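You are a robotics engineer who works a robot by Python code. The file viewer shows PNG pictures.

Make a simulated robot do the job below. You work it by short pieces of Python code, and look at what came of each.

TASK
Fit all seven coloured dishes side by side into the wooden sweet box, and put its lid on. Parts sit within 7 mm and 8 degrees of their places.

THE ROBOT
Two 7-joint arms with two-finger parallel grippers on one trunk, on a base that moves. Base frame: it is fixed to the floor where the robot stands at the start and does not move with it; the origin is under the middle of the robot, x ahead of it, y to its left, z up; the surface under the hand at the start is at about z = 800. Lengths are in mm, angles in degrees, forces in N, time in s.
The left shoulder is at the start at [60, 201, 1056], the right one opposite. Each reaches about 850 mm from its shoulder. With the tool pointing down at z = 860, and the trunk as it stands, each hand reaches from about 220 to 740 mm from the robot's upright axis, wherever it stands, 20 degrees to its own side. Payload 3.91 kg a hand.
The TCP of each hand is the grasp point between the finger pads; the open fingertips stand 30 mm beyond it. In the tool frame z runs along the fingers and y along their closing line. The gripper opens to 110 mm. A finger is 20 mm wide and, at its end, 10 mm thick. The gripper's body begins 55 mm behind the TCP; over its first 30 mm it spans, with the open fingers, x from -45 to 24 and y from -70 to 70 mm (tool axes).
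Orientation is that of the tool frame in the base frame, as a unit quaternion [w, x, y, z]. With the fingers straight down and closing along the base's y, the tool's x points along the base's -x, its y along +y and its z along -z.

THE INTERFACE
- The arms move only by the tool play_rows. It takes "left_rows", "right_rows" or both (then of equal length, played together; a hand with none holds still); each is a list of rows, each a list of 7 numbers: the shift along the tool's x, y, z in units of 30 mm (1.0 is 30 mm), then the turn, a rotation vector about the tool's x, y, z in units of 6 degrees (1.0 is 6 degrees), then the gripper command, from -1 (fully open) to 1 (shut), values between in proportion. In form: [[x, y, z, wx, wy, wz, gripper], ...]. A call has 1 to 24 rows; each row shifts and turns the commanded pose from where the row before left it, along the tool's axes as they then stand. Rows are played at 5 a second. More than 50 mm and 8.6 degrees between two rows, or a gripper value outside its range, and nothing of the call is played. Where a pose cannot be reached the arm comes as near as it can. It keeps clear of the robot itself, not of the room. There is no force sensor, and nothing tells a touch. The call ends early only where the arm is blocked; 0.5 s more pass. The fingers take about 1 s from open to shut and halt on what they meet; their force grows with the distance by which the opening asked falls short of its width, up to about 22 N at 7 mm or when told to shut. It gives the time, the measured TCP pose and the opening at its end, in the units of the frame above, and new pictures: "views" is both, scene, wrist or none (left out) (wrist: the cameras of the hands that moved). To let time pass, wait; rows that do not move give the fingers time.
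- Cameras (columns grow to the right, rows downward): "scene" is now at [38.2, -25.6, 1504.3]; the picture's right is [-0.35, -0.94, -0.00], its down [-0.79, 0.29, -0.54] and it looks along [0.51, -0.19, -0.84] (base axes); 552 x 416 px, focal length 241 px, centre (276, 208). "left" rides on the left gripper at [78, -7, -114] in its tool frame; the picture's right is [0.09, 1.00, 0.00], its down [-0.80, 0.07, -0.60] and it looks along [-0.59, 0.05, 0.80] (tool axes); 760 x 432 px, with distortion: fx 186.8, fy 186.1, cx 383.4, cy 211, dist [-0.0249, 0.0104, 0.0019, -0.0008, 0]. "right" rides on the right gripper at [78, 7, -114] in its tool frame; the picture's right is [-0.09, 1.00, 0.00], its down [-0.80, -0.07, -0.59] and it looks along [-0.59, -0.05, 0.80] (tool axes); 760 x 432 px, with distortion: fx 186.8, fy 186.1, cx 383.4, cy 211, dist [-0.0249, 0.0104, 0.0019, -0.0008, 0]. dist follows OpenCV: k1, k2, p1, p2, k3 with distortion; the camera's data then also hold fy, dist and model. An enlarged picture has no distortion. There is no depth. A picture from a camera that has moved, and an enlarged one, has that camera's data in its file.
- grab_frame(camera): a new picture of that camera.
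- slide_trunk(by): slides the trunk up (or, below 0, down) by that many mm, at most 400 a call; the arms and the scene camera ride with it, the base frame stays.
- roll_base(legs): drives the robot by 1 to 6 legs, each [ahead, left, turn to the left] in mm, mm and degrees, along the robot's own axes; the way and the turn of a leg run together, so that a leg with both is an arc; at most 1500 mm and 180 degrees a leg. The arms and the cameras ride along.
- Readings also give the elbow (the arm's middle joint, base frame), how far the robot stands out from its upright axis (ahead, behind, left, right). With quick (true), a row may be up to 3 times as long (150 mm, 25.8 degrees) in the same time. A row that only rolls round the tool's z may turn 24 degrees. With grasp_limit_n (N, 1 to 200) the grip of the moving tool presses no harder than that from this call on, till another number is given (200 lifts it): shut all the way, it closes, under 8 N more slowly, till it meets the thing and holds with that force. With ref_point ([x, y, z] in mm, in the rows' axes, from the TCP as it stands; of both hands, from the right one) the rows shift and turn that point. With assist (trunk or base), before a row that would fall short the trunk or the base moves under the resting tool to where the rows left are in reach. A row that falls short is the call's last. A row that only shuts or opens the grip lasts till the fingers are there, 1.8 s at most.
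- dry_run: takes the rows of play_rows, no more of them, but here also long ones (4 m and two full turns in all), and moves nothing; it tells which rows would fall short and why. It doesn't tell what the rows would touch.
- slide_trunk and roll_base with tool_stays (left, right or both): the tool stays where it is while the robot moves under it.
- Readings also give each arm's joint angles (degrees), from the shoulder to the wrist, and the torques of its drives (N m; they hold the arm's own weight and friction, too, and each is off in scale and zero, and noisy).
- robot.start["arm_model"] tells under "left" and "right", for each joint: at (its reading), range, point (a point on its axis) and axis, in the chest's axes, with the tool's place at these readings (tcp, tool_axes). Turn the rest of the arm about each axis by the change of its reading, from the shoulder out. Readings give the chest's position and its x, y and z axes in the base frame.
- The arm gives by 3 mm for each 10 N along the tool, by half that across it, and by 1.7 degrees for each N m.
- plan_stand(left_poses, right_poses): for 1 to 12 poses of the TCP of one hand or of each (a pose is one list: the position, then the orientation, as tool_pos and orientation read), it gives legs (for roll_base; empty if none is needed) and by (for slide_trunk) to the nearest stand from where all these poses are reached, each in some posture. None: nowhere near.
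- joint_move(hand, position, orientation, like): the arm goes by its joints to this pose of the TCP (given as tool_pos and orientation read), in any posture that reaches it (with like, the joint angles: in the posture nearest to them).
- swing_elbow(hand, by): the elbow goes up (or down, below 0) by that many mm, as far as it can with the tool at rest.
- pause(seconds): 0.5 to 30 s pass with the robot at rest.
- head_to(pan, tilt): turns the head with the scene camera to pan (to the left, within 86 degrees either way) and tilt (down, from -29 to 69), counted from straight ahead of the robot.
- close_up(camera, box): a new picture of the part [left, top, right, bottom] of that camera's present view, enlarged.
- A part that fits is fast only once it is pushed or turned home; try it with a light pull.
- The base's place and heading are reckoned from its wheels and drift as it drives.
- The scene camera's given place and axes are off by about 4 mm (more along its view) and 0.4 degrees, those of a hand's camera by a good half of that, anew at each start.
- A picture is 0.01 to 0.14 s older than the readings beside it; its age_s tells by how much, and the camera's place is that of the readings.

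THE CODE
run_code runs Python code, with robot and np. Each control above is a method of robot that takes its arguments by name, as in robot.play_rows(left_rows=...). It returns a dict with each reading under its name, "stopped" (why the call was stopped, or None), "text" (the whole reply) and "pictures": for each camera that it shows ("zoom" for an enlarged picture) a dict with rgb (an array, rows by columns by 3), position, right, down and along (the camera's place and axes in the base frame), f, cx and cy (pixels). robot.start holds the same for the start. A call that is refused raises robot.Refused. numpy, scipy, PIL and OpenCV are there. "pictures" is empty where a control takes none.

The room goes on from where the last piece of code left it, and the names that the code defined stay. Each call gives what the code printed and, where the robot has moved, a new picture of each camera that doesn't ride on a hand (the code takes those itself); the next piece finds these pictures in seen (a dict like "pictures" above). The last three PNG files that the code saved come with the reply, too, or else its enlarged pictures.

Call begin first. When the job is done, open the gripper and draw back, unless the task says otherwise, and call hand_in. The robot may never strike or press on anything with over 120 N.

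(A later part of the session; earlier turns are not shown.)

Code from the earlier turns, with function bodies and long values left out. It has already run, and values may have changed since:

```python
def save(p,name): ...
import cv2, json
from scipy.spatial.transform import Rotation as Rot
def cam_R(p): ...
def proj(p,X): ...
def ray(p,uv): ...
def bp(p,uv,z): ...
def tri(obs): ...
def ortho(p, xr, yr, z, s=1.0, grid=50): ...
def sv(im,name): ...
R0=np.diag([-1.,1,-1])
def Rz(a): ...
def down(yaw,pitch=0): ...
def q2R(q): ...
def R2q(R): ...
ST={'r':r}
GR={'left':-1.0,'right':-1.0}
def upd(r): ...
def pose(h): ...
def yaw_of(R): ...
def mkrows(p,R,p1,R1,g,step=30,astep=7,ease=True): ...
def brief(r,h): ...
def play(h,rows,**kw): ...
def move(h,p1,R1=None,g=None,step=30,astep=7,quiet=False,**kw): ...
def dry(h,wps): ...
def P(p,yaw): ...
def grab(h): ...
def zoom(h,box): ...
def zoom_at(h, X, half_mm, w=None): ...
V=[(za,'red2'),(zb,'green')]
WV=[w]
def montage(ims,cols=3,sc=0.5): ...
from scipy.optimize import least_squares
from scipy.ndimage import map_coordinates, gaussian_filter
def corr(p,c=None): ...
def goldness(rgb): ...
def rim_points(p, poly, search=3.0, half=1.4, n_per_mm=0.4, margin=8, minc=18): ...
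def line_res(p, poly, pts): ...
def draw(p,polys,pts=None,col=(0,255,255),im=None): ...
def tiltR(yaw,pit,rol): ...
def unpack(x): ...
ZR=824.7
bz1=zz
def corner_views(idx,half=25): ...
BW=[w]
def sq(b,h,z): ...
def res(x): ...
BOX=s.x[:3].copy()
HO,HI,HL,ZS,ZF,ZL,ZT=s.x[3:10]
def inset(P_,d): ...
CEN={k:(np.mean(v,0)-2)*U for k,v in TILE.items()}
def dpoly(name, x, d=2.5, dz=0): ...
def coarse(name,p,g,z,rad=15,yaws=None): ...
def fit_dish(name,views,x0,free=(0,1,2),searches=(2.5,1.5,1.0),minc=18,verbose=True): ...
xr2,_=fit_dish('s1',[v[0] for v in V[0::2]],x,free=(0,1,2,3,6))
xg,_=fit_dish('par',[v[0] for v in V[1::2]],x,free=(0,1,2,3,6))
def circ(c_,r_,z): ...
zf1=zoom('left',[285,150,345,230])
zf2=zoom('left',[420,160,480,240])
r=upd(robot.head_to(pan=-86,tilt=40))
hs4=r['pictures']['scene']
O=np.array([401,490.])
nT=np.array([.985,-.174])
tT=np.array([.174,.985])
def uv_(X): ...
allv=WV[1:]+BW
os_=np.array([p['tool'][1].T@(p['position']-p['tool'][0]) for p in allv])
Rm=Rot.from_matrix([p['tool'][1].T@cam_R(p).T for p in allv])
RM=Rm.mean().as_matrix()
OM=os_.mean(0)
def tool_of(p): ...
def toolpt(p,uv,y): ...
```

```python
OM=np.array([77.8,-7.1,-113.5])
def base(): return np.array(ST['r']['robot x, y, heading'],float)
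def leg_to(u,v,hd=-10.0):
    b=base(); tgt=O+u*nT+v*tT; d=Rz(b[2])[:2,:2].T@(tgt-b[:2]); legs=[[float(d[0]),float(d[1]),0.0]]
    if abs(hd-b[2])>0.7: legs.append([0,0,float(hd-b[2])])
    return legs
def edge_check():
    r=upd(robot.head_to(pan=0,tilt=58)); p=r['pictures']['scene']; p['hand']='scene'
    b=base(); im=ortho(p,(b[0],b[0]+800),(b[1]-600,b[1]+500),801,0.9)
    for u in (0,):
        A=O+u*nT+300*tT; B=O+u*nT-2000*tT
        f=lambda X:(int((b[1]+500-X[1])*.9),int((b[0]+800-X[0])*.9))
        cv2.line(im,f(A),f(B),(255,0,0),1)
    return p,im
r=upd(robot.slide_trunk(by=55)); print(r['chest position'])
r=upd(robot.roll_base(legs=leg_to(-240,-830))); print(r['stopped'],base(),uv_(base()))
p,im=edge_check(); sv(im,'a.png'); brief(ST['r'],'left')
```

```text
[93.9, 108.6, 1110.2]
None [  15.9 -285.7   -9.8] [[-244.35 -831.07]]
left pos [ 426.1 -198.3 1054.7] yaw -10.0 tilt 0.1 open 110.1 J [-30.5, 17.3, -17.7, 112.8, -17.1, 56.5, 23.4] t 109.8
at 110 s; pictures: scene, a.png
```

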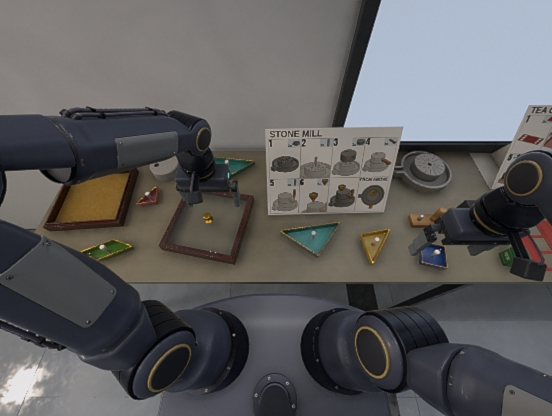

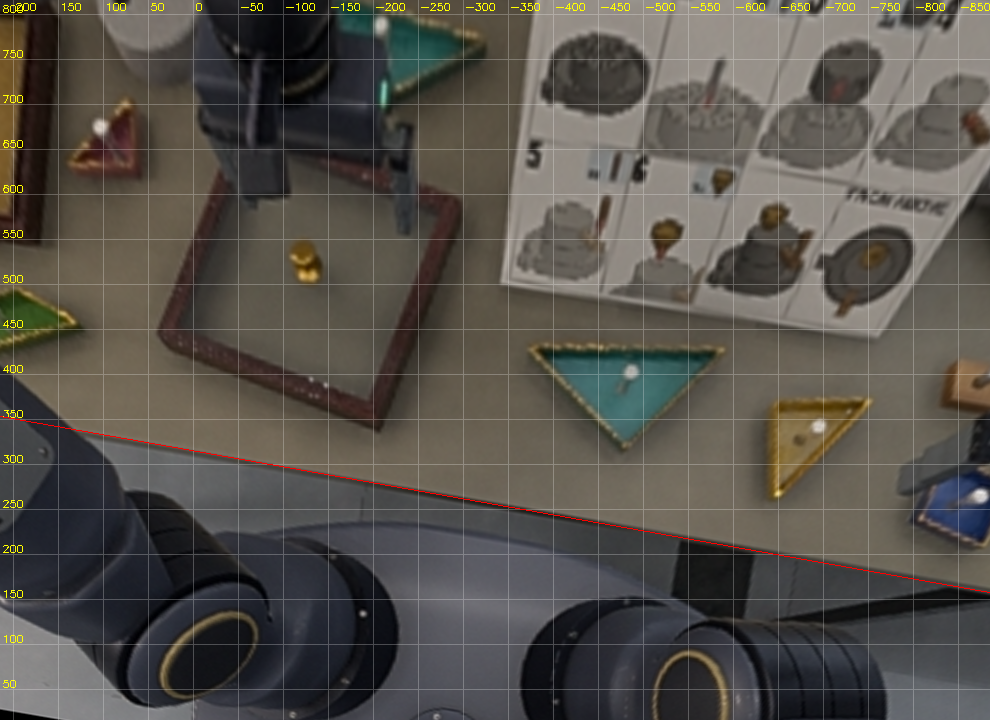

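```python
r=upd(robot.roll_base(legs=leg_to(-207,-830))); print(r['stopped'],base(),uv_(base()),r['chest position'])
for yw in(-10,40,-60):
    print(dry('left',[((700,-205,960),down(yw)),((742,-208,930),down(yw)),((742,-208,859),down(yw))]))
```

```text
None [  56.  -298.    -9.8] [[-202.71 -836.21]] [55.1, -296.5, 1110.2]
every row is in reach
every row is in reach
every row is in reach
at 111 s; pictures: scene
```

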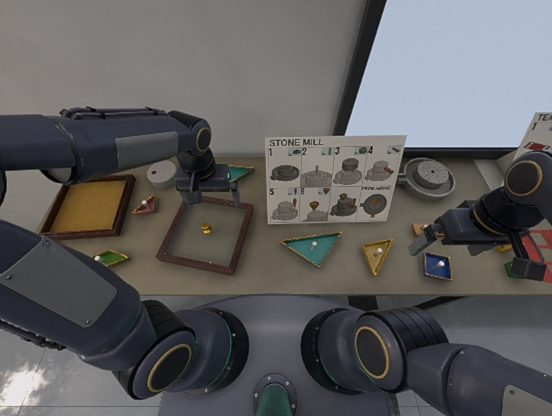

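```python
def gcmd(op): return 1-2*op/110.
def settle(t=0.5): return upd(robot.pause(seconds=t))
def zoom_pts(h,pts,w=None,pad=6):
    if w is None: w=grab(h)
    uv=proj(corr(w),pts); Hh,Ww=w['rgb'].shape[:2]
    l,t=np.maximum(uv.min(0)-pad,0); r_,b=np.minimum(uv.max(0)+pad,[Ww,Hh])
    return zoom(h,[l,t,r_,b])
move('left',(640,-190,990),down(-18),g=gcmd(36))
move('left',(742,-205,935),down(-18)); settle()
w=grab('left'); save(w,'a.png')
x,sc=coarse('bigB',corr(w),(745,-208),ZR,rad=25); print(x,sc)
z=zoom_pts('left',dpoly('bigB',x),w)
xa,ims=fit_dish('bigB',[z],x,free=(0,1,2,3)); xa,ims=fit_dish('bigB',[z],x,free=(0,1,2)); sv(ims[0],'b.png')
```

```text
left pos [ 640.6 -190.3  989.9] yaw -17.7 tilt 0.3 open 36.4 J [-11.8, 44.1, -14.2, 78.5, -11.9, 59.1, -0.3] t 113.4 
left pos [ 740.3 -205.5  934.3] yaw -18.2 tilt 0.3 open 36.4 J [-5.0, 65.9, -12.0, 45.4, -9.7, 69.6, -4.9] t 115.2 
[ 738.33 -220.67  162.    824.7 ] 24.572563
bigB fit [ 738.38 -220.26  162.56  824.96    0.      0.      0.  ] med res 0.06 n/side [[53, 52, 63]]
bigB fit [ 738.44 -220.29  162.57  824.7     0.      0.      0.  ] med res 0.07 n/side [[53, 52, 63]]
at 116 s; pictures: scene, a.png, b.png
```

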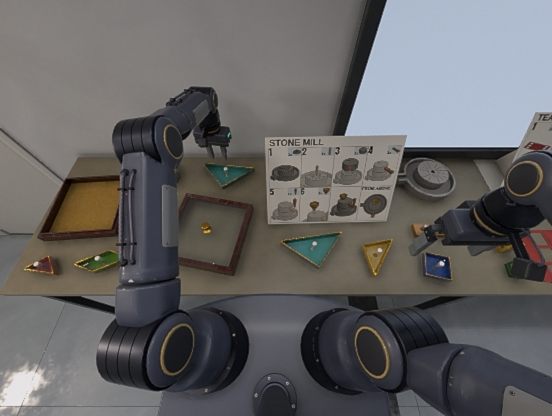

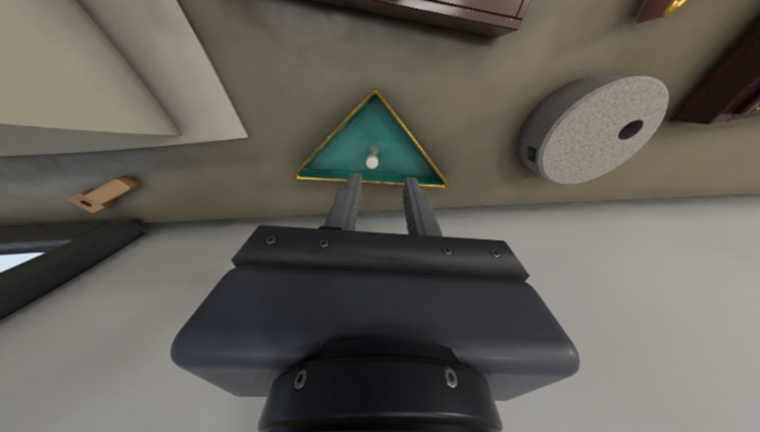

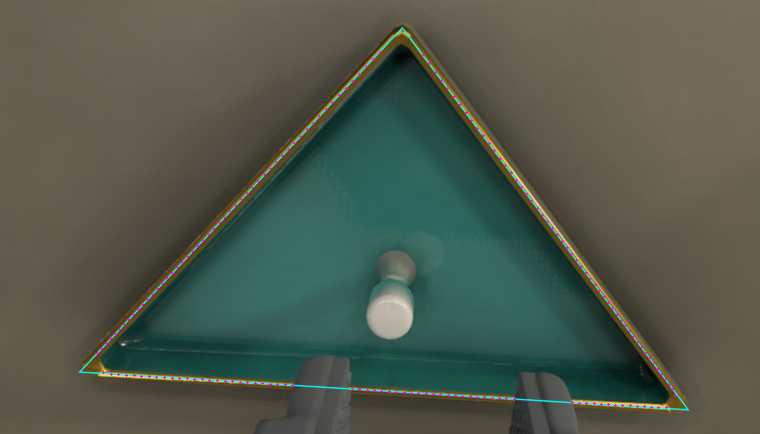

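```python
def go_from(p,p1,R1,g=None,step=20,astep=6,h='left',**kw):
    tp,tR=tool_of(p)
    if g is not None: GR[h]=g
    r=play(h,mkrows(tp,tR,np.array(p1,float),R1,GR[h],step,astep),**kw); brief(r,h); return r
def rel(dp,dyaw=0,g=None,step=15,h='left',quiet=False,**kw):
    p,R=pose(h)
    if g is not None: GR[h]=g
    r=play(h,mkrows(p,R,p+np.array(dp,float),Rz(dyaw)@R,GR[h],step,6),**kw)
    if not quiet or r['stopped']: brief(r,h)
    return r
def look_dish(name,x,free=(0,1,2),**kw):
    w=grab('left'); z=zoom_pts('left',dpoly(name,x),w)
    x,ims=fit_dish(name,[z],x,free=free,**kw); return x,z,ims[0]
def in_tool(name,x,z):
    tp,tR=tool_of(z); c_=tR.T@(np.array([x[0],x[1],x[3]])-tp)
    Rd=Rot.from_rotvec(np.radians([x[4],x[5],0])).as_matrix()@Rz(x[2])
    return c_,tR.T@Rd
go_from(z,(xa[0],xa[1],885),down(-17.5)); settle()
xa,z,im=look_dish('bigB',xa); sv(im,'a.png'); print(tool_of(z)[0],in_tool('bigB',xa,z)[0])
```

```text
left pos [ 738.3 -218.4  884.8] yaw -17.7 tilt 0.5 open 36.4 J [-4.3, 70.8, -11.7, 45.0, -9.4, 65.0, -3.5] t 117.3 
bigB fit [ 740.06 -219.45  162.65  824.7     0.      0.      0.  ] med res 0.05 n/side [[52, 52, 55]]
[ 740.05 -219.31  884.96] [-0.2   0.34 60.26]
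at 118 s; pictures: scene, a.png
```

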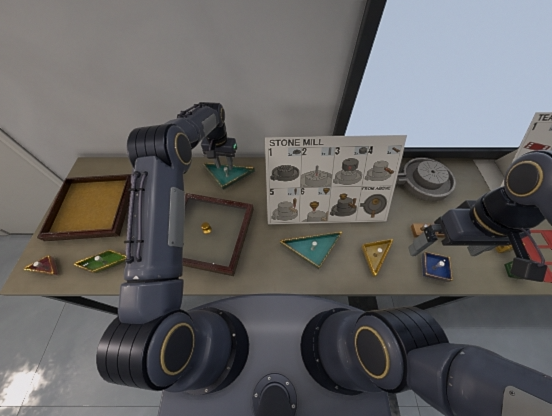

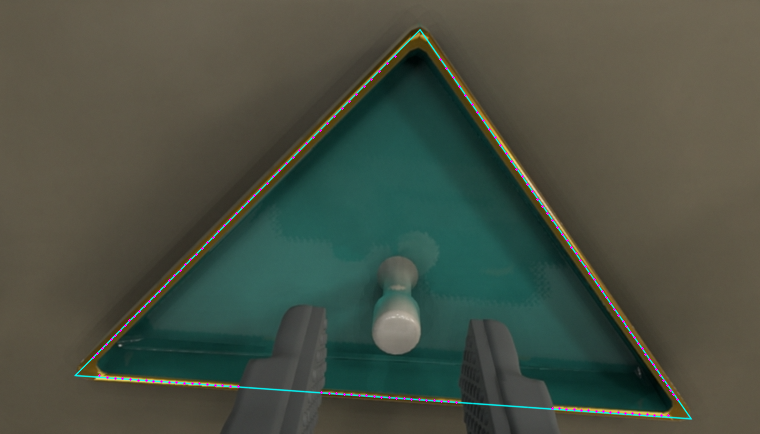

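```python
def grip(g,h='left',n=2,**kw):
    GR[h]=g; r=play(h,[[0,0,0,0,0,0,g]]*n,**kw); brief(r,h); return r
go_from(z,(xa[0],xa[1],855),down(-17.5),step=12); settle()
xa,z,im1=look_dish('bigB',xa); print(tool_of(z)[0],in_tool('bigB',xa,z)[0])
grip(gcmd(20),n=1); grip(1.0)
xa,z,im2=look_dish('bigB',xa,free=(0,1,2,3,4,5)); print(tool_of(z)[0],in_tool('bigB',xa,z)[0])
rel((0,0,20),step=8); settle()
x=xa.copy(); x[3]+=20
xa,z,im3=look_dish('bigB',x,free=(0,1,2,3,4,5)); print(tool_of(z)[0],in_tool('bigB',xa,z))
sv(montage([im1,im2,im3],2,1),'a.png')
```

```text
left pos [ 739.8 -218.7  854.5] yaw -17.1 tilt 0.0 open 36.4 J [-3.6, 73.9, -12.1, 44.6, -9.6, 62.1, -2.7] t 119.5 
bigB fit [ 739.   -219.69  162.52  824.7     0.      0.      0.  ] med res 0.12 n/side [[52, 52, 54]]
[ 739.34 -219.56  854.36] [ 0.38 -0.29 29.66]
left pos [ 739.  -217.8  855.4] yaw -17.1 tilt 0.1 open 20.2 J [-3.6, 73.8, -12.1, 44.6, -9.6, 62.2, -2.7] t 120.7 
left pos [ 739.  -218.2  855.7] yaw -17.1 tilt 0.1 open 13.3 J [-3.6, 73.8, -12.1, 44.5, -9.6, 62.3, -2.7] t 121.7 
bigB fit [ 739.2  -220.34  162.47  824.32   -0.69   -1.23    0.  ] med res 0.03 n/side [[53, 52, 58]]
[ 739.17 -220.31  856.51] [ 0.04 -0.13 32.19]
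left pos [ 739.8 -219.8  875. ] yaw -17.1 tilt 0.1 open 13.3 J [-4.4, 71.8, -12.1, 45.1, -9.7, 63.9, -2.6] t 123.3 
numpy/_core/fromnumeric.py:3860: RuntimeWarning: Mean of empty slice.
  return _methods._mean(a, axis=axis, dtype=dtype,
numpy/_core/_methods.py:144: RuntimeWarning: invalid value encountered in scalar divide
  ret = ret.dtype.type(ret / rcount)
bigB fit [ 722.46 -227.47  162.31  964.65  -14.27   25.43    0.  ] med res nan n/side [[0, 0, 0]]
[ 738.63 -220.5   874.61] (array([ 13.4 , -11.09, -90.08]), array([[ 0.94, -0.06, -0.34],
       [ 0.07, -0.93,  0.36],
       [-0.33, -0.36, -0.87]]))
at 124 s; pictures: scene, a.png
```

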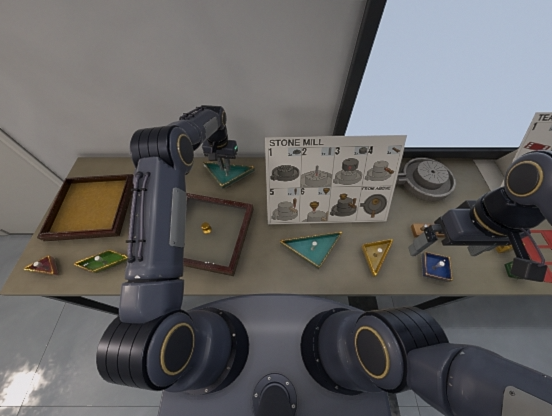

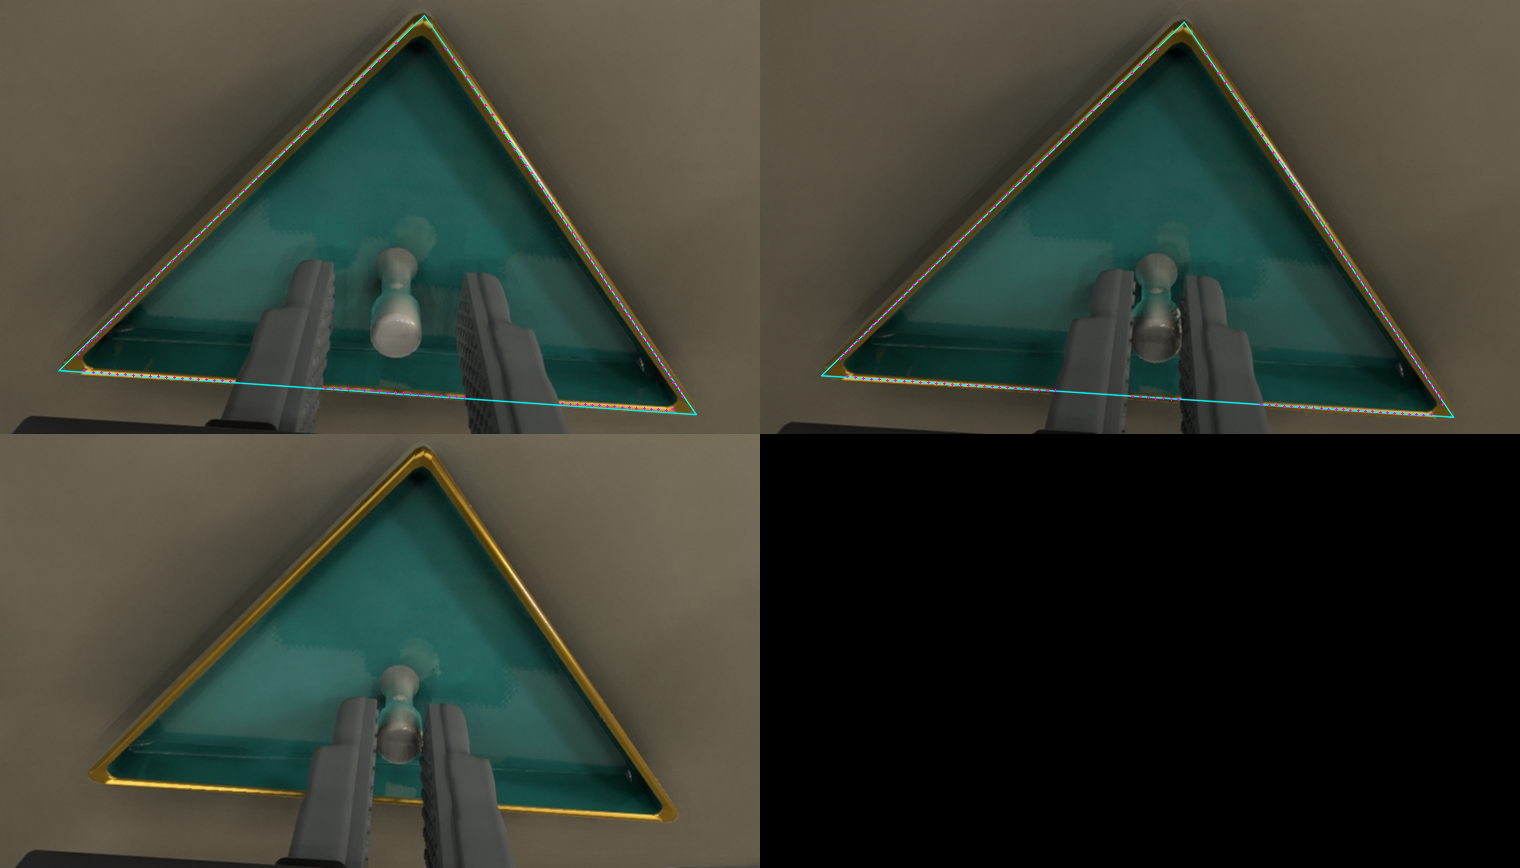

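```python
print(z['f'],z['cx'],z['cy'],z['position'])
for zz in (825,835,843):
    x,sc=coarse('bigB',corr(z),(739,-220),zz,rad=15,yaws=np.arange(150,175,1)); print(x,sc)
    try:
        x1,ims=fit_dish('bigB',[z],x,free=(0,1,2,3),searches=(4,2.5)); x1,ims=fit_dish('bigB',[z],x1,free=(0,1,2,3,4,5),searches=(2.5,1.5,1))
    except Exception as e: print(e)
sv(ims[0],'a.png'); print(in_tool('bigB',x1,z))
```

```text
555.6 401.7 374.2 [ 662.1 -204.7  988.1]
[ 740.33 -221.33  163.    825.  ] 29.868532
bigB fit [ 739.13 -220.75  162.64  828.44    0.      0.      0.  ] med res 0.05 n/side [[53, 52, 58]]
bigB fit [ 739.18 -220.67  162.53  828.     -0.46   -0.56    0.  ] med res 0.03 n/side [[53, 52, 58]]
[ 733. -224.  163.  835.] 22.86128
bigB fit [ 596.08 -293.04  162.59  988.12    0.      0.      0.  ] med res nan n/side [[0, 0, 0]]
bigB fit [ 596.08 -293.04  162.59  988.12    0.      0.      0.  ] med res nan n/side [[0, 0, 0]]
[ 726.33 -227.33  163.    843.  ] 21.49518
bigB fit [ 596.15 -293.09  162.64  988.12    0.      0.      0.  ] med res nan n/side [[0, 0, 0]]
bigB fit [ 596.15 -293.09  162.64  988.12    0.      0.      0.  ] med res nan n/side [[0, 0, 0]]
(array([ 114.64, -111.05, -113.93]), array([[ 1.,  0.,  0.],
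       [ 0., -1.,  0.],
       [ 0., -0., -1.]]))
at 124 s; pictures: a.png
```

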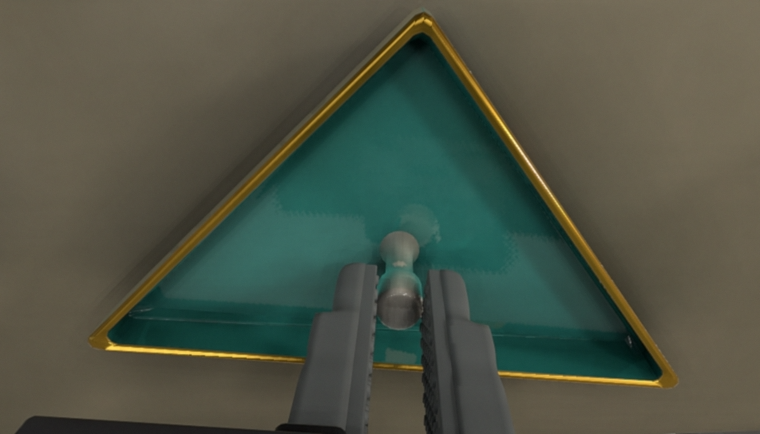

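```python
r=settle(); brief(r,'left')
w=grab('left'); z=zoom_pts('left',dpoly('bigB',[739,-220,162.5,826]),w)
x,sc=coarse('bigB',corr(z),(739,-220),826,rad=15,yaws=np.arange(150,175,1)); print(x,sc)
x1,ims=fit_dish('bigB',[z],x,free=(0,1,2,3),searches=(4,2.5)); x1,ims=fit_dish('bigB',[z],x1,free=(0,1,2,3,4,5),searches=(2.5,1.5,1))
print(tool_of(z)[0],in_tool('bigB',x1,z)[0])
zz=zoom('left',[350,150,420,225]); save(zz,'a.png')
sp=grab('scene'); zs_=zoom('scene',[195,140,265,195]); save(zs_,'b.png')
```

```text
left pos [ 739.8 -219.8  874.8] yaw -17.1 tilt 0.1 open 13.3 J [-4.4, 71.8, -12.2, 45.1, -9.7, 63.9, -2.6] t 124.3 
[ 739.67 -221.33  163.    826.  ] 32.365986
bigB fit [ 739.12 -220.73  162.64  828.3     0.      0.      0.  ] med res 0.06 n/side [[52, 52, 58]]
bigB fit [ 739.16 -220.66  162.54  827.96   -0.39   -0.42    0.  ] med res 0.04 n/side [[53, 52, 58]]
[ 738.62 -220.49  874.5 ] [-0.58 -0.18 46.54]
at 124 s; pictures: scene, a.png, b.png
```

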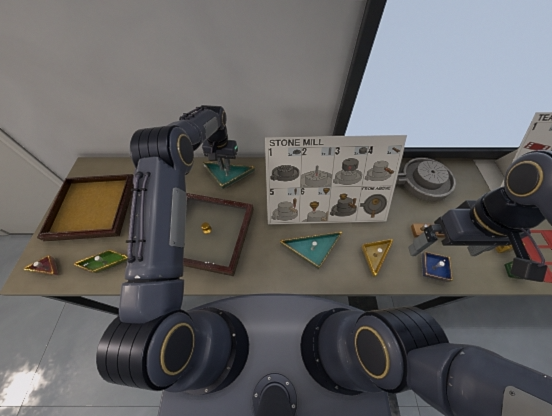

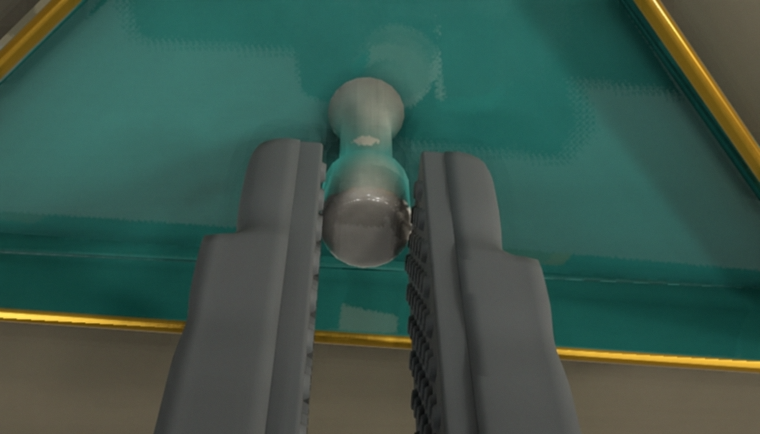

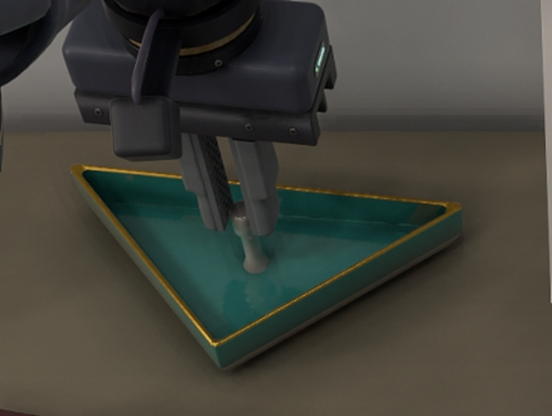

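```python
def track(name,x0,tilt=True,zs=None,verbose=False):
    w=grab('left'); z=zoom_pts('left',dpoly(name,x0),w,pad=12)
    best=None
    for dz in (zs if zs is not None else (0,)):
        x,sc=coarse(name,corr(z),x0[:2],x0[3]+dz,rad=8,yaws=x0[2]+np.arange(-6,6.1,1))
        if best is None or sc>best[1]: best=(x,sc)
    x,ims=fit_dish(name,[z],best[0],free=(0,1,2,3),searches=(3,2),verbose=False)
    x,ims=fit_dish(name,[z],x,free=(0,1,2,3,4,5) if tilt else (0,1,2,3),searches=(1.5,1),verbose=verbose)
    c_,Rr=in_tool(name,x,z)
    print(name,'world',x[:6],'tool',tool_of(z)[0],'in tool',c_,'tilt in tool',np.degrees(Rr[:2,2]))
    return x,z,ims[0]
rel((0,0,-4),step=3); settle()
xa,z,im=track('bigB',np.array([739,-220.5,162.5,825]),zs=(-2,0,2))
grip(gcmd(30),n=1)
go_from(z,(xa[0],xa[1],848),down(-17.5),step=10); settle()
xa,z,im=track('bigB',xa)
grip(1.0,n=1); r=settle(1.5); brief(r,'left')
xa,z,im=track('bigB',xa)
for k in range(2):
    rel((0,0,3),step=3); settle()
    xa,z,im=track('bigB',xa,zs=(0,1.5,3))
zz=zoom('left',[350,150,420,225]); save(zz,'a.png')
```

```text
left pos [ 739.5 -218.9  871.7] yaw -17.1 tilt 0.1 open 13.3 J [-4.2, 72.2, -12.2, 45.0, -9.7, 63.5, -2.6] t 125.4 
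bigB world [ 739.29 -219.08  162.64  825.02   -0.41   -0.29] tool [ 738.76 -218.85  871.4 ] in tool [-0.53 -0.22 46.38] tilt in tool [0.34 0.51]
left pos [ 740.3 -219.8  872.2] yaw -17.2 tilt 0.4 open 30.1 J [-4.2, 72.2, -12.2, 44.8, -9.7, 63.7, -2.7] t 126.7 
left pos [ 741.3 -220.   847.9] yaw -17.6 tilt 0.2 open 30.1 J [-3.3, 75.0, -12.0, 43.5, -9.8, 62.2, -3.1] t 128.3 
bigB world [ 740.35 -219.98  162.66  823.06   -0.84   -1.85] tool [ 740.56 -220.22  847.33] in tool [ 0.27  0.06 24.27] tilt in tool [2.02 0.5 ]
left pos [ 741.3 -219.6  848.3] yaw -17.6 tilt 0.3 open 13.5 J [-3.3, 75.0, -12.0, 43.5, -9.8, 62.3, -3.2] t 129.6 
left pos [ 741.2 -219.9  848.3] yaw -17.6 tilt 0.3 open 13.4 J [-3.3, 75.0, -12.0, 43.5, -9.8, 62.3, -3.2] t 131.1 
bigB world [ 740.37 -219.93  162.65  822.82   -0.94   -2.13] tool [ 740.53 -220.01  847.54] in tool [ 0.14 -0.08 24.72] tilt in tool [2.38 0.49]
left pos [ 741.3 -218.3  849.8] yaw -17.6 tilt 0.3 open 13.4 J [-3.4, 74.7, -12.1, 43.7, -9.8, 62.4, -3.2] t 131.7 
bigB world [ 739.4  -219.63  162.51  826.12   -0.75   -1.46] tool [ 739.65 -219.68  850.47] in tool [ 0.17 -0.11 24.35] tilt in tool [1.8  0.48]
left pos [ 740.4 -218.1  854.2] yaw -17.6 tilt 0.3 open 13.4 J [-3.4, 74.2, -12.0, 43.9, -9.8, 62.7, -3.3] t 133.5 
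bigB world [ 738.95 -218.79  162.57  829.62   -0.91   -1.77] tool [ 739.17 -218.82  854.19] in tool [ 0.14 -0.1  24.57] tilt in tool [2.13 0.48]
at 134 s; pictures: scene, a.png
```

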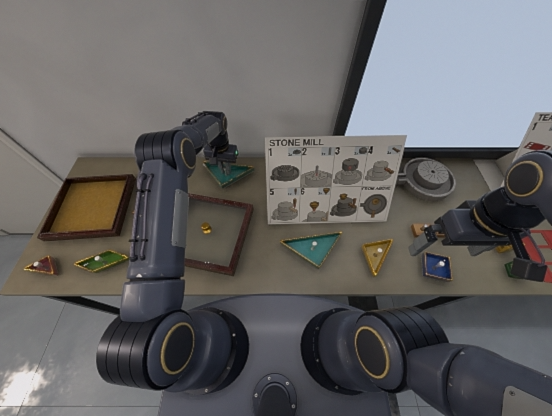

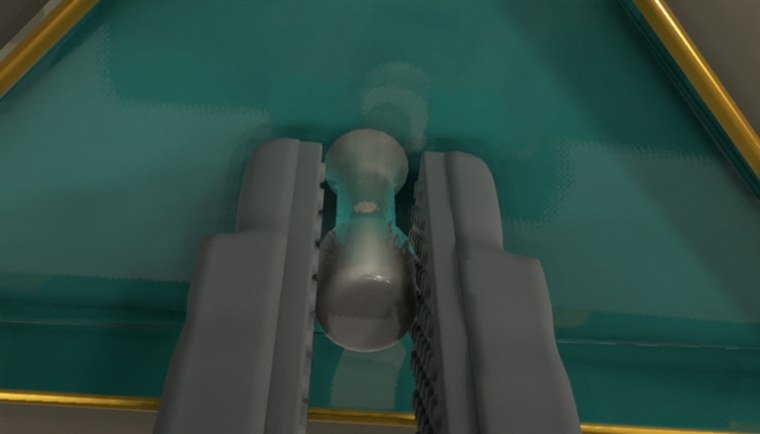

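```python
def held_pose(c_,Rr,p=None):
    tp,tR=pose('left') if p is None else tool_of(p)
    X=tp+tR@c_; Rd=tR@Rr
    return np.array([X[0],X[1],np.degrees(np.arctan2(Rd[1,0]-Rd[0,1],Rd[0,0]+Rd[1,1])),X[2],0,0,0])
HELD=in_tool('bigB',xa,z)
for dz,st in ((8,4),(20,8)):
    rel((0,0,dz),step=st); settle()
    xa,z,im=track('bigB',held_pose(*HELD),zs=(-16,-12,-8,-4,-2,0,2),tilt=False)
sv(im,'a.png')
```

```text
left pos [ 741.3 -218.9  861.1] yaw -17.6 tilt 0.3 open 13.4 J [-3.8, 73.6, -12.0, 43.8, -9.8, 63.5, -3.2] t 136.0 
bigB world [ 740.61 -221.23  162.67  839.11    0.      0.  ] tool [ 740.97 -221.19  862.54] in tool [ 0.21 -0.23 23.43] tilt in tool [0.29 0.22]
left pos [ 741.9 -219.2  882.3] yaw -17.6 tilt 0.3 open 13.4 J [-4.5, 71.4, -12.0, 44.4, -9.8, 65.1, -3.2] t 137.9 
bigB world [ 740.65 -219.98  162.73  858.82    0.      0.  ] tool [ 740.95 -219.93  882.14] in tool [ 0.22 -0.22 23.31] tilt in tool [0.14 0.19]
at 138 s; pictures: scene, a.png
```

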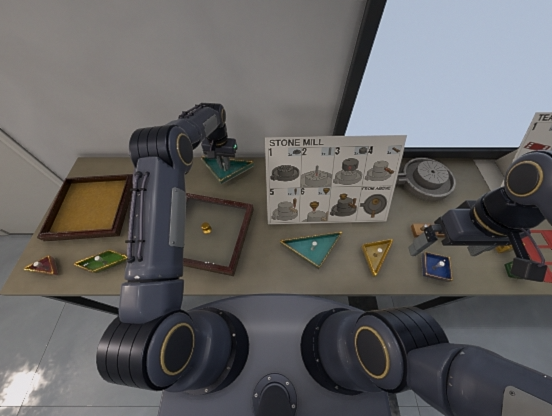

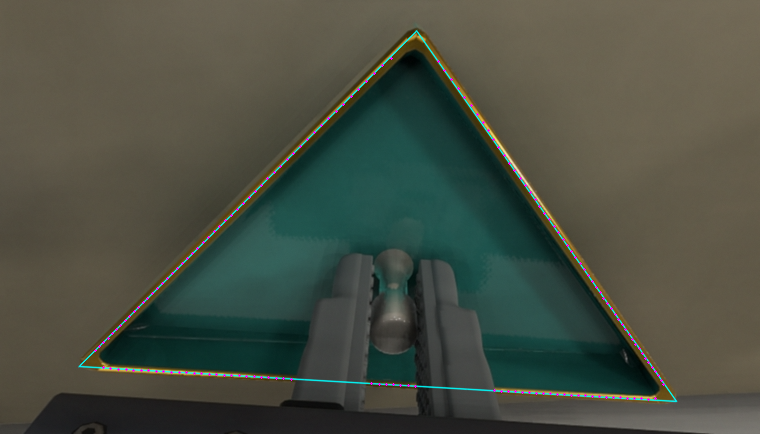

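```python
HELD=in_tool('bigB',xa,z)
move('left',(720,-212,985),down(-15),step=20)
move('left',(560,-130,990),down(-8),step=25); settle()
xa,z,im=track('bigB',held_pose(*HELD),zs=(-8,-4,-2,0,2),tilt=False)
r=upd(robot.roll_base(legs=leg_to(-222,-420))); print(r['stopped'],base(),uv_(base()),r['chest position']); settle()
xa,z,im=track('bigB',held_pose(*HELD),zs=(-8,-4,-2,0,2),tilt=False)
sv(im,'a.png'); save(grab('left'),'b.png')
```

```text
left pos [ 718.  -211.4  984.4] yaw -15.3 tilt 0.1 open 13.4 J [-8.6, 58.0, -12.7, 52.7, -9.8, 70.6, -0.4] t 140.6 
left pos [ 559.3 -131.6  989.3] yaw -8.3 tilt 0.3 open 13.4 J [-11.3, 30.6, -18.2, 99.9, -13.8, 49.9, 6.0] t 143.3 
bigB world [ 559.25 -131.95  172.43  966.21    0.      0.  ] tool [ 559.51 -131.53  989.15] in tool [ 0.25 -0.32 22.94] tilt in tool [-0.14 -0.34]
None [111.6 121.4 -10.2] [[-220.92 -413.43]] [111.7, 121.7, 1110.8]
bigB world [613.73 287.46 172.55 967.17   0.     0.  ] tool [614.1  288.15 990.11] in tool [ 0.29 -0.59 22.95] tilt in tool [-0.04 -0.36]
at 147 s; pictures: scene, a.png, b.png
```

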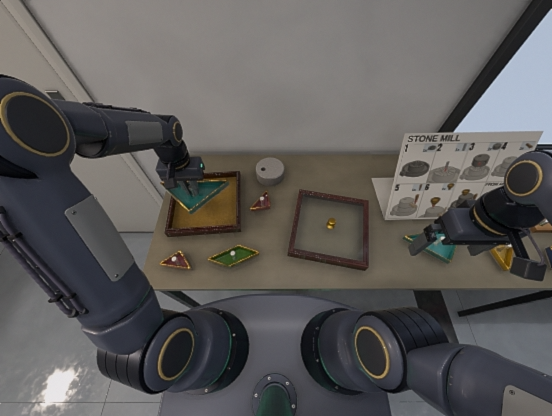

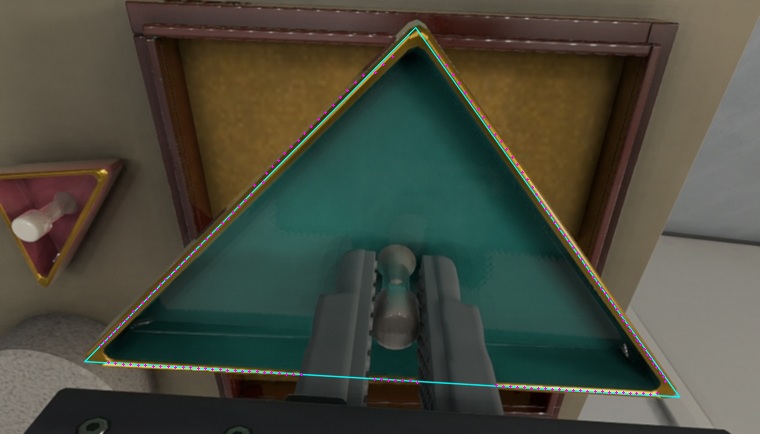

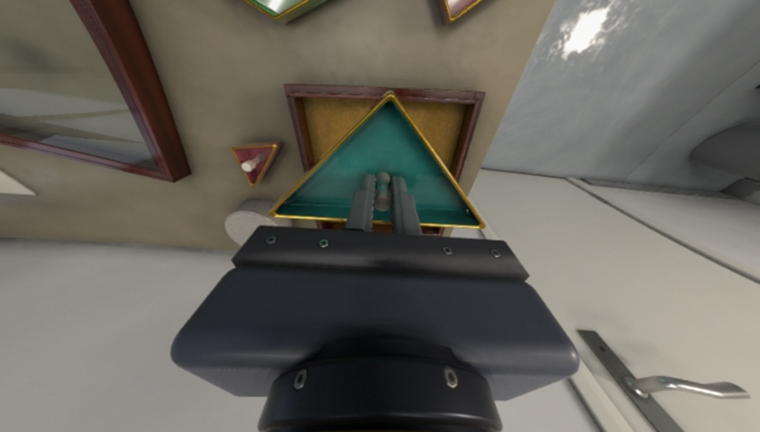

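```python
HELD=(np.array([0.25,-0.3,23.0]),in_tool('bigB',xa,z)[1])
def woodness(rgb):
    f=rgb.astype(float)+4; R,G,B=f[...,0],f[...,1],f[...,2]
    return 300*(R+B-2*G)/(R+G+B)-40*np.log(G)
def boxpoly_sides(p,b,ho,zs,zt):
    # silhouette sides of the box for this camera
    top=sq(b,ho,zs); bot=sq(b,ho,zt); out=[]
    for i in range(4):
        a,c_=top[i],top[(i+1)%4]; t=(c_-a)/np.linalg.norm(c_-a); n=np.array([t[1],-t[0],0])
        if (p['position']-a)@n>0: out.append((bot[i],bot[(i+1)%4],n,False))
        else: out.append((a,c_,n,True))
    return out
def hidden(p,X,occl):
    u=proj(p,X)[0]
    for Q in occl:
        if cv2.pointPolygonTest(Q,(float(u[0]),float(u[1])),True)>-6: return True
    return False
def occluders(p,polys3d,op=None):
    tp,tR=tool_of(p); out=[cv2.convexHull(proj(p,Q).astype(np.float32)) for Q in polys3d]
    if op is None: op=ST['r']['left_opening']
    for sg in(-1,1):
        Q=np.array([[x_,sg*(op/2+y_),z_] for x_ in(-12,13) for y_,z_ in((-1,31),(11,31),(-1,-55),(20,-55),(16,10))])
        out.append(cv2.convexHull(proj(p,Q@tR.T+tp).astype(np.float32)))
    Q=np.array([[x_,y_,z_] for x_ in(-45,24) for y_ in(-72,72) for z_ in(-55,-85)])
    out.append(cv2.convexHull(proj(p,Q@tR.T+tp).astype(np.float32)))
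    return out
def box_points(p,b,search,occl,dims,tops_only=False):
    if 'wood' not in p: p['wood']=gaussian_filter(woodness(p['rgb']),0.7)
    g=p['wood']; Hh,Ww=g.shape; out=[]
    for i,(a,c_,n,istop) in enumerate(boxpoly_sides(p,b,*dims)):
        if tops_only and not istop: continue
        L=np.linalg.norm(c_-a); t=(c_-a)/L
        for s_ in np.arange(4,L-3,3.):
            X=a+t*s_; u0=proj(p,X)[0]
            if not(6<u0[0]<Ww-6 and 6<u0[1]<Hh-6): continue
            v=X-p['position']
            if istop and (v@n)/(-v[2])>1.05: continue
            if hidden(p,X,occl): continue
            d=proj(p,X+t)[0]-u0; d/=np.linalg.norm(d); nn=np.array([-d[1],d[0]]); sc=(proj(p,X+n)[0]-u0)@nn
            if sc<0: nn=-nn; sc=-sc
            ks=np.arange(-search*sc-2,search*sc+2,0.25)
            pr=np.mean([map_coordinates(g,[u0[1]+nn[1]*ks+d[1]*o,u0[0]+nn[0]*ks+d[0]*o],order=1,mode='nearest') for o in(-2,-1,0,1,2)],0)
            gr=pr[:-8]-pr[8:]
            if gr.max()<12: continue
            # outermost strong step
            cand=[k for k in range(1,len(gr)-1) if gr[k]>=gr[k-1] and gr[k]>=gr[k+1] and gr[k]>max(12,0.6*gr.max())]
            if not cand: continue
            out.append((i,u0+nn*ks[cand[-1]+4]))
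    return out
def fit_box(views,b0,occ3d=(),searches=(6,2.5,1.5),free_z=False,dims=None,verbose=True,tops_only=False):
    dims=dims or (HO,ZS,ZT)
    views=[v if v.get('corrected') else corr(v) for v in views]; x=np.r_[b0[:3],0.]
    occ=[occluders(p,occ3d) for p in views]
    dm=lambda x:(dims[0],dims[1]+x[3],dims[2]+x[3])
    for srch in searches:
        PT=[box_points(p,x,srch,o,dm(x),tops_only) for p,o in zip(views,occ)]
        def res(y):
            e=[]
            for p,pts in zip(views,PT):
                if not pts: continue
                S=boxpoly_sides(p,y,*dm(y)); ii=[q[0] for q in pts]; d=ray(p,np.array([q[1] for q in pts]))
                a=np.array([S[i][0] for i in ii]); c_=np.array([S[i][1] for i in ii])
                n=np.cross(d,c_-a); n/=np.linalg.norm(n,axis=1,keepdims=True); e+=list(np.sum((a-p['position'])*n,1))
            return np.r_[e,y[3]*(0.05 if free_z else 30),(y[:2]-b0[:2])*0.01]
        s=least_squares(res,x,loss='cauchy' if srch<3 else 'soft_l1',f_scale=0.3); x=s.x
    if verbose: print('box',x,'med res %.2f'%np.median(abs(s.fun)),[np.bincount([q[0] for q in pts],minlength=4).tolist() for pts in PT])
    return x,[draw(p,[sq(x,*dm(x)[:2])]+([sq(x,HI,ZL+x[3])] if dims[0]==HO else []),pts) for p,pts in zip(views,PT)]
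b,ims=fit_box([bz1],BOX,free_z=True); b,_=fit_box([bz1],BOX)
b,ims2=fit_box([z],BOX,[dpoly('bigB',xa,d=0)],searches=(10,4,2,1.5))
sv(montage([ims[0],ims2[0]],2,1),'a.png')
```

```text
box [674.24 277.6   -5.27  -0.64] med res 0.12 [[78, 46, 0, 42]]
box [674.46 277.59  -5.29  -0.  ] med res 0.15 [[78, 46, 0, 41]]
box [672.17 282.33  -5.22   0.  ] med res 0.14 [[60, 41, 0, 44]]
at 147 s; pictures: a.png
```

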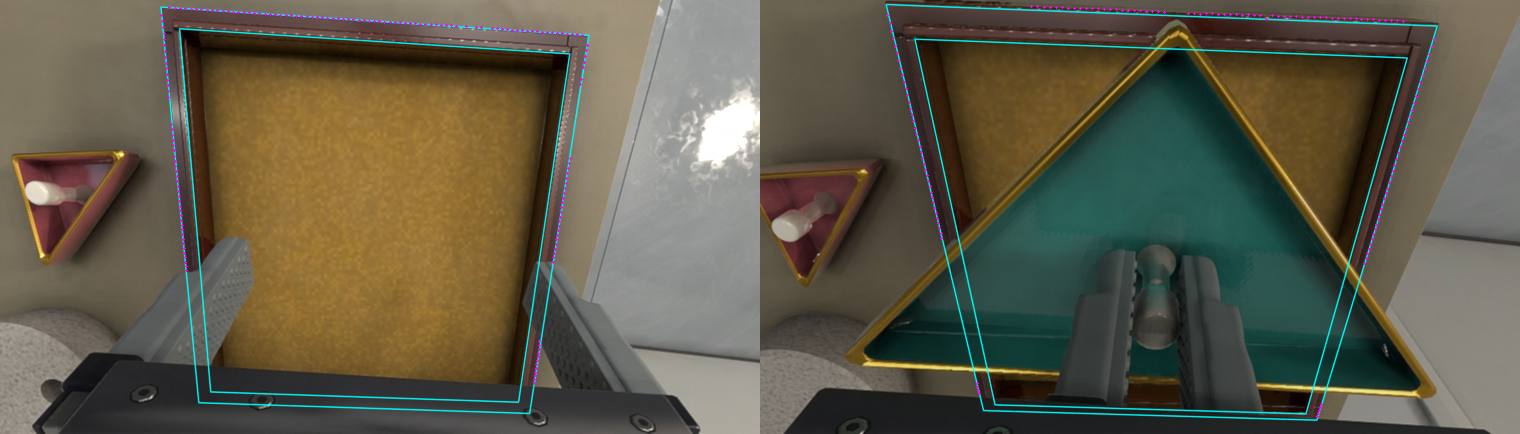

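```python
K=180.
def slot(name,b,off=(0,0)):
    # off in layout axes
    c_=np.array(b[:2])+Rz(b[2]+K)[:2,:2]@(CEN[name]+off); return np.r_[c_,b[2]+K]
def wrap(a,m=360): return (a+m/2)%m-m/2
def tool_for(xy_yaw,zrim,held):
    Rd=Rz(xy_yaw[2]); c_,Rr=held
    # keep the tool upright, use only the yaw of the dish in the tool
    M=R0@Rr; dy=np.degrees(np.arctan2(M[1,0]-M[0,1],M[0,0]+M[1,1]))
    tR=down(xy_yaw[2]-dy); return np.r_[xy_yaw[:2],zrim]-tR@c_,tR
ZB=ZR+8.7
bcur=b.copy()
tp,tR=tool_for(slot('bigB',bcur,(8,0)),ZB+62,HELD); print(tp,yaw_of(tR)); print(dry('left',[(tp,tR),(tp-[0,0,62],tR),(tp+[10,0,-62],tR)]))
go_from(z,(690,278,960),tR); settle()
w=grab('left'); xh=held_pose(*HELD,p=w)
z=zoom_pts('left',np.r_[sq(bcur,HO+5,ZS),dpoly('bigB',xh)],w)
bcur,ims=fit_box([z],bcur,[dpoly('bigB',xh,d=0)],free_z=True); sv(draw(corr(z),[dpoly('bigB',xh)],im=ims[0]),'a.png')
tp,tR=tool_for(slot('bigB',bcur,(8,0)),ZB+45,HELD)
go_from(z,tp,tR); settle()
w=grab('left'); xh=held_pose(*HELD,p=w)
z=zoom_pts('left',np.r_[sq(bcur,HO+5,ZS)[2:],dpoly('bigB',xh)],w)
b2,ims=fit_box([z],bcur,[dpoly('bigB',xh,d=0)],free_z=True); sv(draw(corr(z),[dpoly('bigB',xh)],im=ims[0]),'b.png')
```

```text
[738.31 276.58 918.4 ] -5.947627804142139
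every row is in reach
left pos [690.2 277.8 958.4] yaw -6.3 tilt 0.3 open 13.4 J [-7.3, 43.7, -16.7, 82.6, -10.8, 53.3, 5.1] t 148.8 
box [672.11 281.62  -5.25  -0.72] med res 0.14 [[0, 55, 0, 63]]
left pos [738.9 276.2 902.3] yaw -5.7 tilt 0.5 open 13.4 J [-2.1, 56.0, -15.0, 69.3, -9.0, 54.0, 3.0] t 151.1 
box [672.05 281.02  -5.35  -0.72] med res 0.02 [[0, 30, 0, 22]]
at 152 s; pictures: scene, a.png, b.png
```

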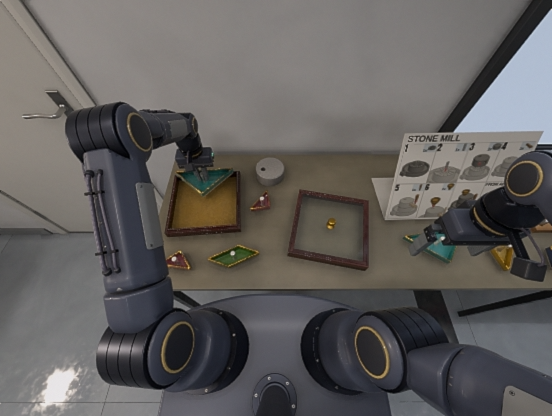

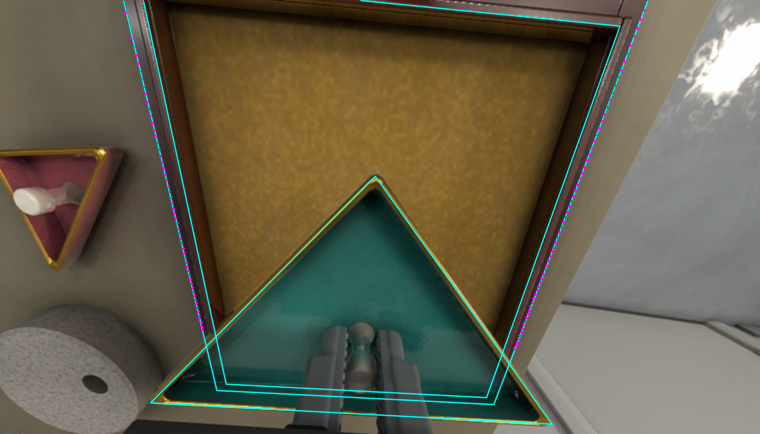

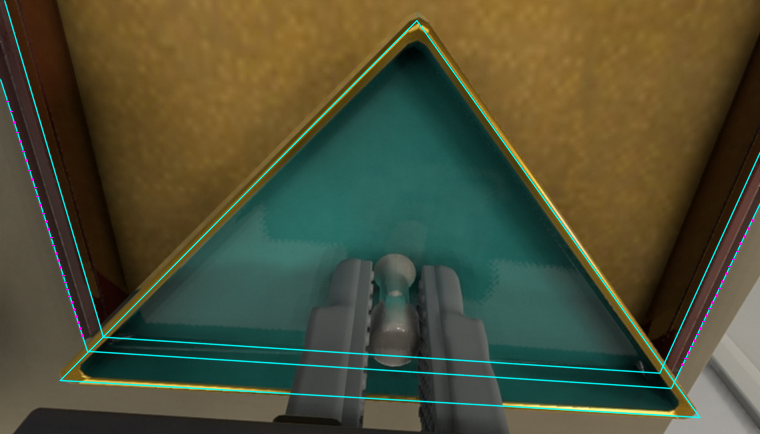

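```python
rim_ridge=rim_points
RIMR=1.2
def rim_inner(p,poly,search=3.0,n_per_mm=0.4,margin=11,minc=18,occl=()):
    if 'gold' not in p: p['gold']=gaussian_filter(goldness(p['rgb']),0.6)
    g=p['gold']; Hh,Ww=g.shape; out=[]
    for i in range(len(poly)):
        a,b=poly[i],poly[(i+1)%len(poly)]; L=np.linalg.norm(b-a); t=(b-a)/L; nout=np.array([t[1],-t[0],0])
        for s in np.linspace(margin,L-margin,max(3,int((L-2*margin)*n_per_mm))):
            X=a+t*s; u0=proj(p,X)[0]
            if not(6<u0[0]<Ww-6 and 6<u0[1]<Hh-6): continue
            if OCC and hidden(p,X,OCC.get(id(p),[])): continue
            d=proj(p,X+t)[0]-u0; d/=np.linalg.norm(d); nn=np.array([-d[1],d[0]])
            if (proj(p,X+nout)[0]-u0)@nn<0: nn=-nn
            v=X-p['position']; m=np.cross(v,t); m/=np.linalg.norm(m); sc=abs((proj(p,X+m)[0]-u0)@nn)
            ks=np.arange(-(search+RIMR+2)*sc,(search+1.5)*sc,0.25)
            pr=np.mean([map_coordinates(g,[u0[1]+nn[1]*ks+d[1]*o,u0[0]+nn[0]*ks+d[0]*o],order=1,mode='nearest') for o in(-2,-1,0,1,2)],0)
            w_=max(4,int(0.7*sc/0.25)); gr=np.zeros(len(pr)); gr[w_:-w_]=pr[2*w_:]-pr[:-2*w_]
            gr[abs(ks/sc+RIMR)>search]=0
            if gr.max()<minc: continue
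            cand=[k for k in range(1,len(gr)-1) if gr[k]>=gr[k-1] and gr[k]>=gr[k+1] and gr[k]>max(minc,0.55*gr.max())]
            if not cand: continue
            k=cand[0]; lo=pr[max(0,k-2*w_):k+1].min(); hi=pr[k:k+2*w_].max(); th=lo+min(0.4*(hi-lo),35)
            j=min(k+w_,len(pr)-1)
            j=k+int(np.argmax(pr[k:k+2*w_]))
            while j>0 and pr[j]>th: j-=1
            out.append((i,u0+nn*(ks[j]+0.125+RIMR*sc),0))
    return out
OCC={}
# calibrate the inner edge offset on the earlier views
rim_points=rim_inner
for v,n,x0 in ((V[20][0],'s1',xr2),(V[21][0],'par',xg),(V[0][0],'s1',xr2),(V[1][0],'par',xg)):
    rim_points=rim_ridge; x1,_=fit_dish(n,[v],x0[:4],free=(0,1,2,6))
    rim_points=rim_inner; x2,_=fit_dish(n,[v],x0[:4],free=(0,1,2,6))
xh2,ims=fit_dish('bigB',[z],xh,free=(0,1,2,3)); print(xh,in_tool('bigB',xh2,z)[0]); sv(ims[0],'a.png')
```

```text
s1 fit [459.11 371.21 161.79 825.1    0.     0.    -0.04] med res 0.05 n/side [[33, 21, 21]]
s1 fit [459.18 371.4  161.53 825.1    0.     0.     0.34] med res 0.06 n/side [[30, 18, 18]]
par fit [446.83 194.04 -74.22 824.74   0.     0.     0.01] med res 0.03 n/side [[22, 34, 22, 35]]
par fit [446.89 193.97 -74.19 824.74   0.     0.     0.16] med res 0.04 n/side [[19, 32, 19, 32]]
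s1 fit [459.   373.29 161.7  825.1    0.     0.     0.02] med res 0.05 n/side [[33, 21, 21]]
s1 fit [459.06 373.45 161.49 825.1    0.     0.     0.34] med res 0.05 n/side [[30, 18, 18]]
par fit [446.59 196.4  -74.27 824.74   0.     0.     0.07] med res 0.03 n/side [[22, 34, 22, 35]]
par fit [446.65 196.3  -74.3  824.74   0.     0.     0.2 ] med res 0.03 n/side [[19, 32, 19, 32]]
bigB fit [738.92 274.56 174.6  876.53   0.     0.     0.  ] med res 0.08 n/side [[50, 50, 55]]
[737.98 274.67 174.92 878.27   0.     0.     0.  ] [-0.71 -0.31 24.74]
at 152 s; pictures: a.png
```

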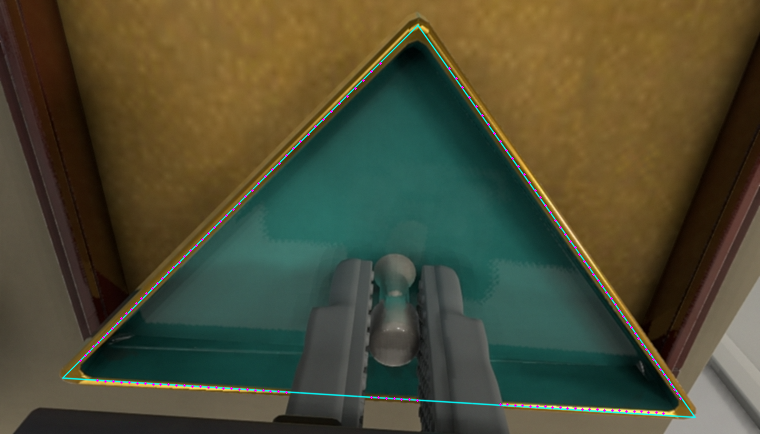

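```python
RIMR=1.5
xh2,ims=fit_dish('bigB',[z],xh,free=(0,1,2,3)); print(xh,in_tool('bigB',xh2,z)[0])
HELD=in_tool('bigB',xh2,z)
bcur=np.r_[672.1,281.2,-5.28,0]
tp,tR=tool_for(slot('bigB',bcur,(8,0)),ZB+4,HELD)
go_from(z,tp,tR,step=10); settle()
w=grab('left'); xh=held_pose(*HELD,p=w)
z=zoom_pts('left',np.r_[sq(bcur,HO+5,ZS)[2:],dpoly('bigB',xh)],w)
xh2,ims=fit_dish('bigB',[z],xh,free=(0,1,2,3)); print(xh,in_tool('bigB',xh2,z)[0])
b2,ims=fit_box([z],bcur,[dpoly('bigB',xh,d=0)],free_z=True); sv(draw(corr(z),[dpoly('bigB',xh2)],im=ims[0]),'b.png')
zz=zoom_pts('left',sq(bcur,HO-6,ZS)[2:3],w,pad=25); zz2=zoom_pts('left',sq(bcur,HO-6,ZS)[3:4],w,pad=25)
sv(montage([draw(corr(q),[dpoly('bigB',xh2),sq(b2,HI,ZL+b2[3]),sq(b2,HO,ZS+b2[3])]) for q in (zz,zz2)],2,1),'a.png')
```

```text
bigB fit [738.4  274.57 174.61 877.62   0.     0.     0.  ] med res 0.09 n/side [[50, 50, 55]]
[737.98 274.67 174.92 878.27   0.     0.     0.  ] [-0.18 -0.36 23.65]
left pos [738.1 277.3 861.9] yaw -5.7 tilt 0.2 open 13.4 J [-0.9, 60.0, -15.2, 69.5, -9.2, 49.2, 3.4] t 153.6 
bigB fit [736.93 276.03 174.61 837.04   0.     0.     0.  ] med res 0.08 n/side [[50, 50, 55]]
[736.91 276.02 174.69 837.05   0.     0.     0.  ] [-0.2  -0.34 23.66]
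box [672.17 281.91  -5.3   -1.83] med res 0.02 [[0, 21, 0, 18]]
at 154 s; pictures: scene, b.png, a.png
```

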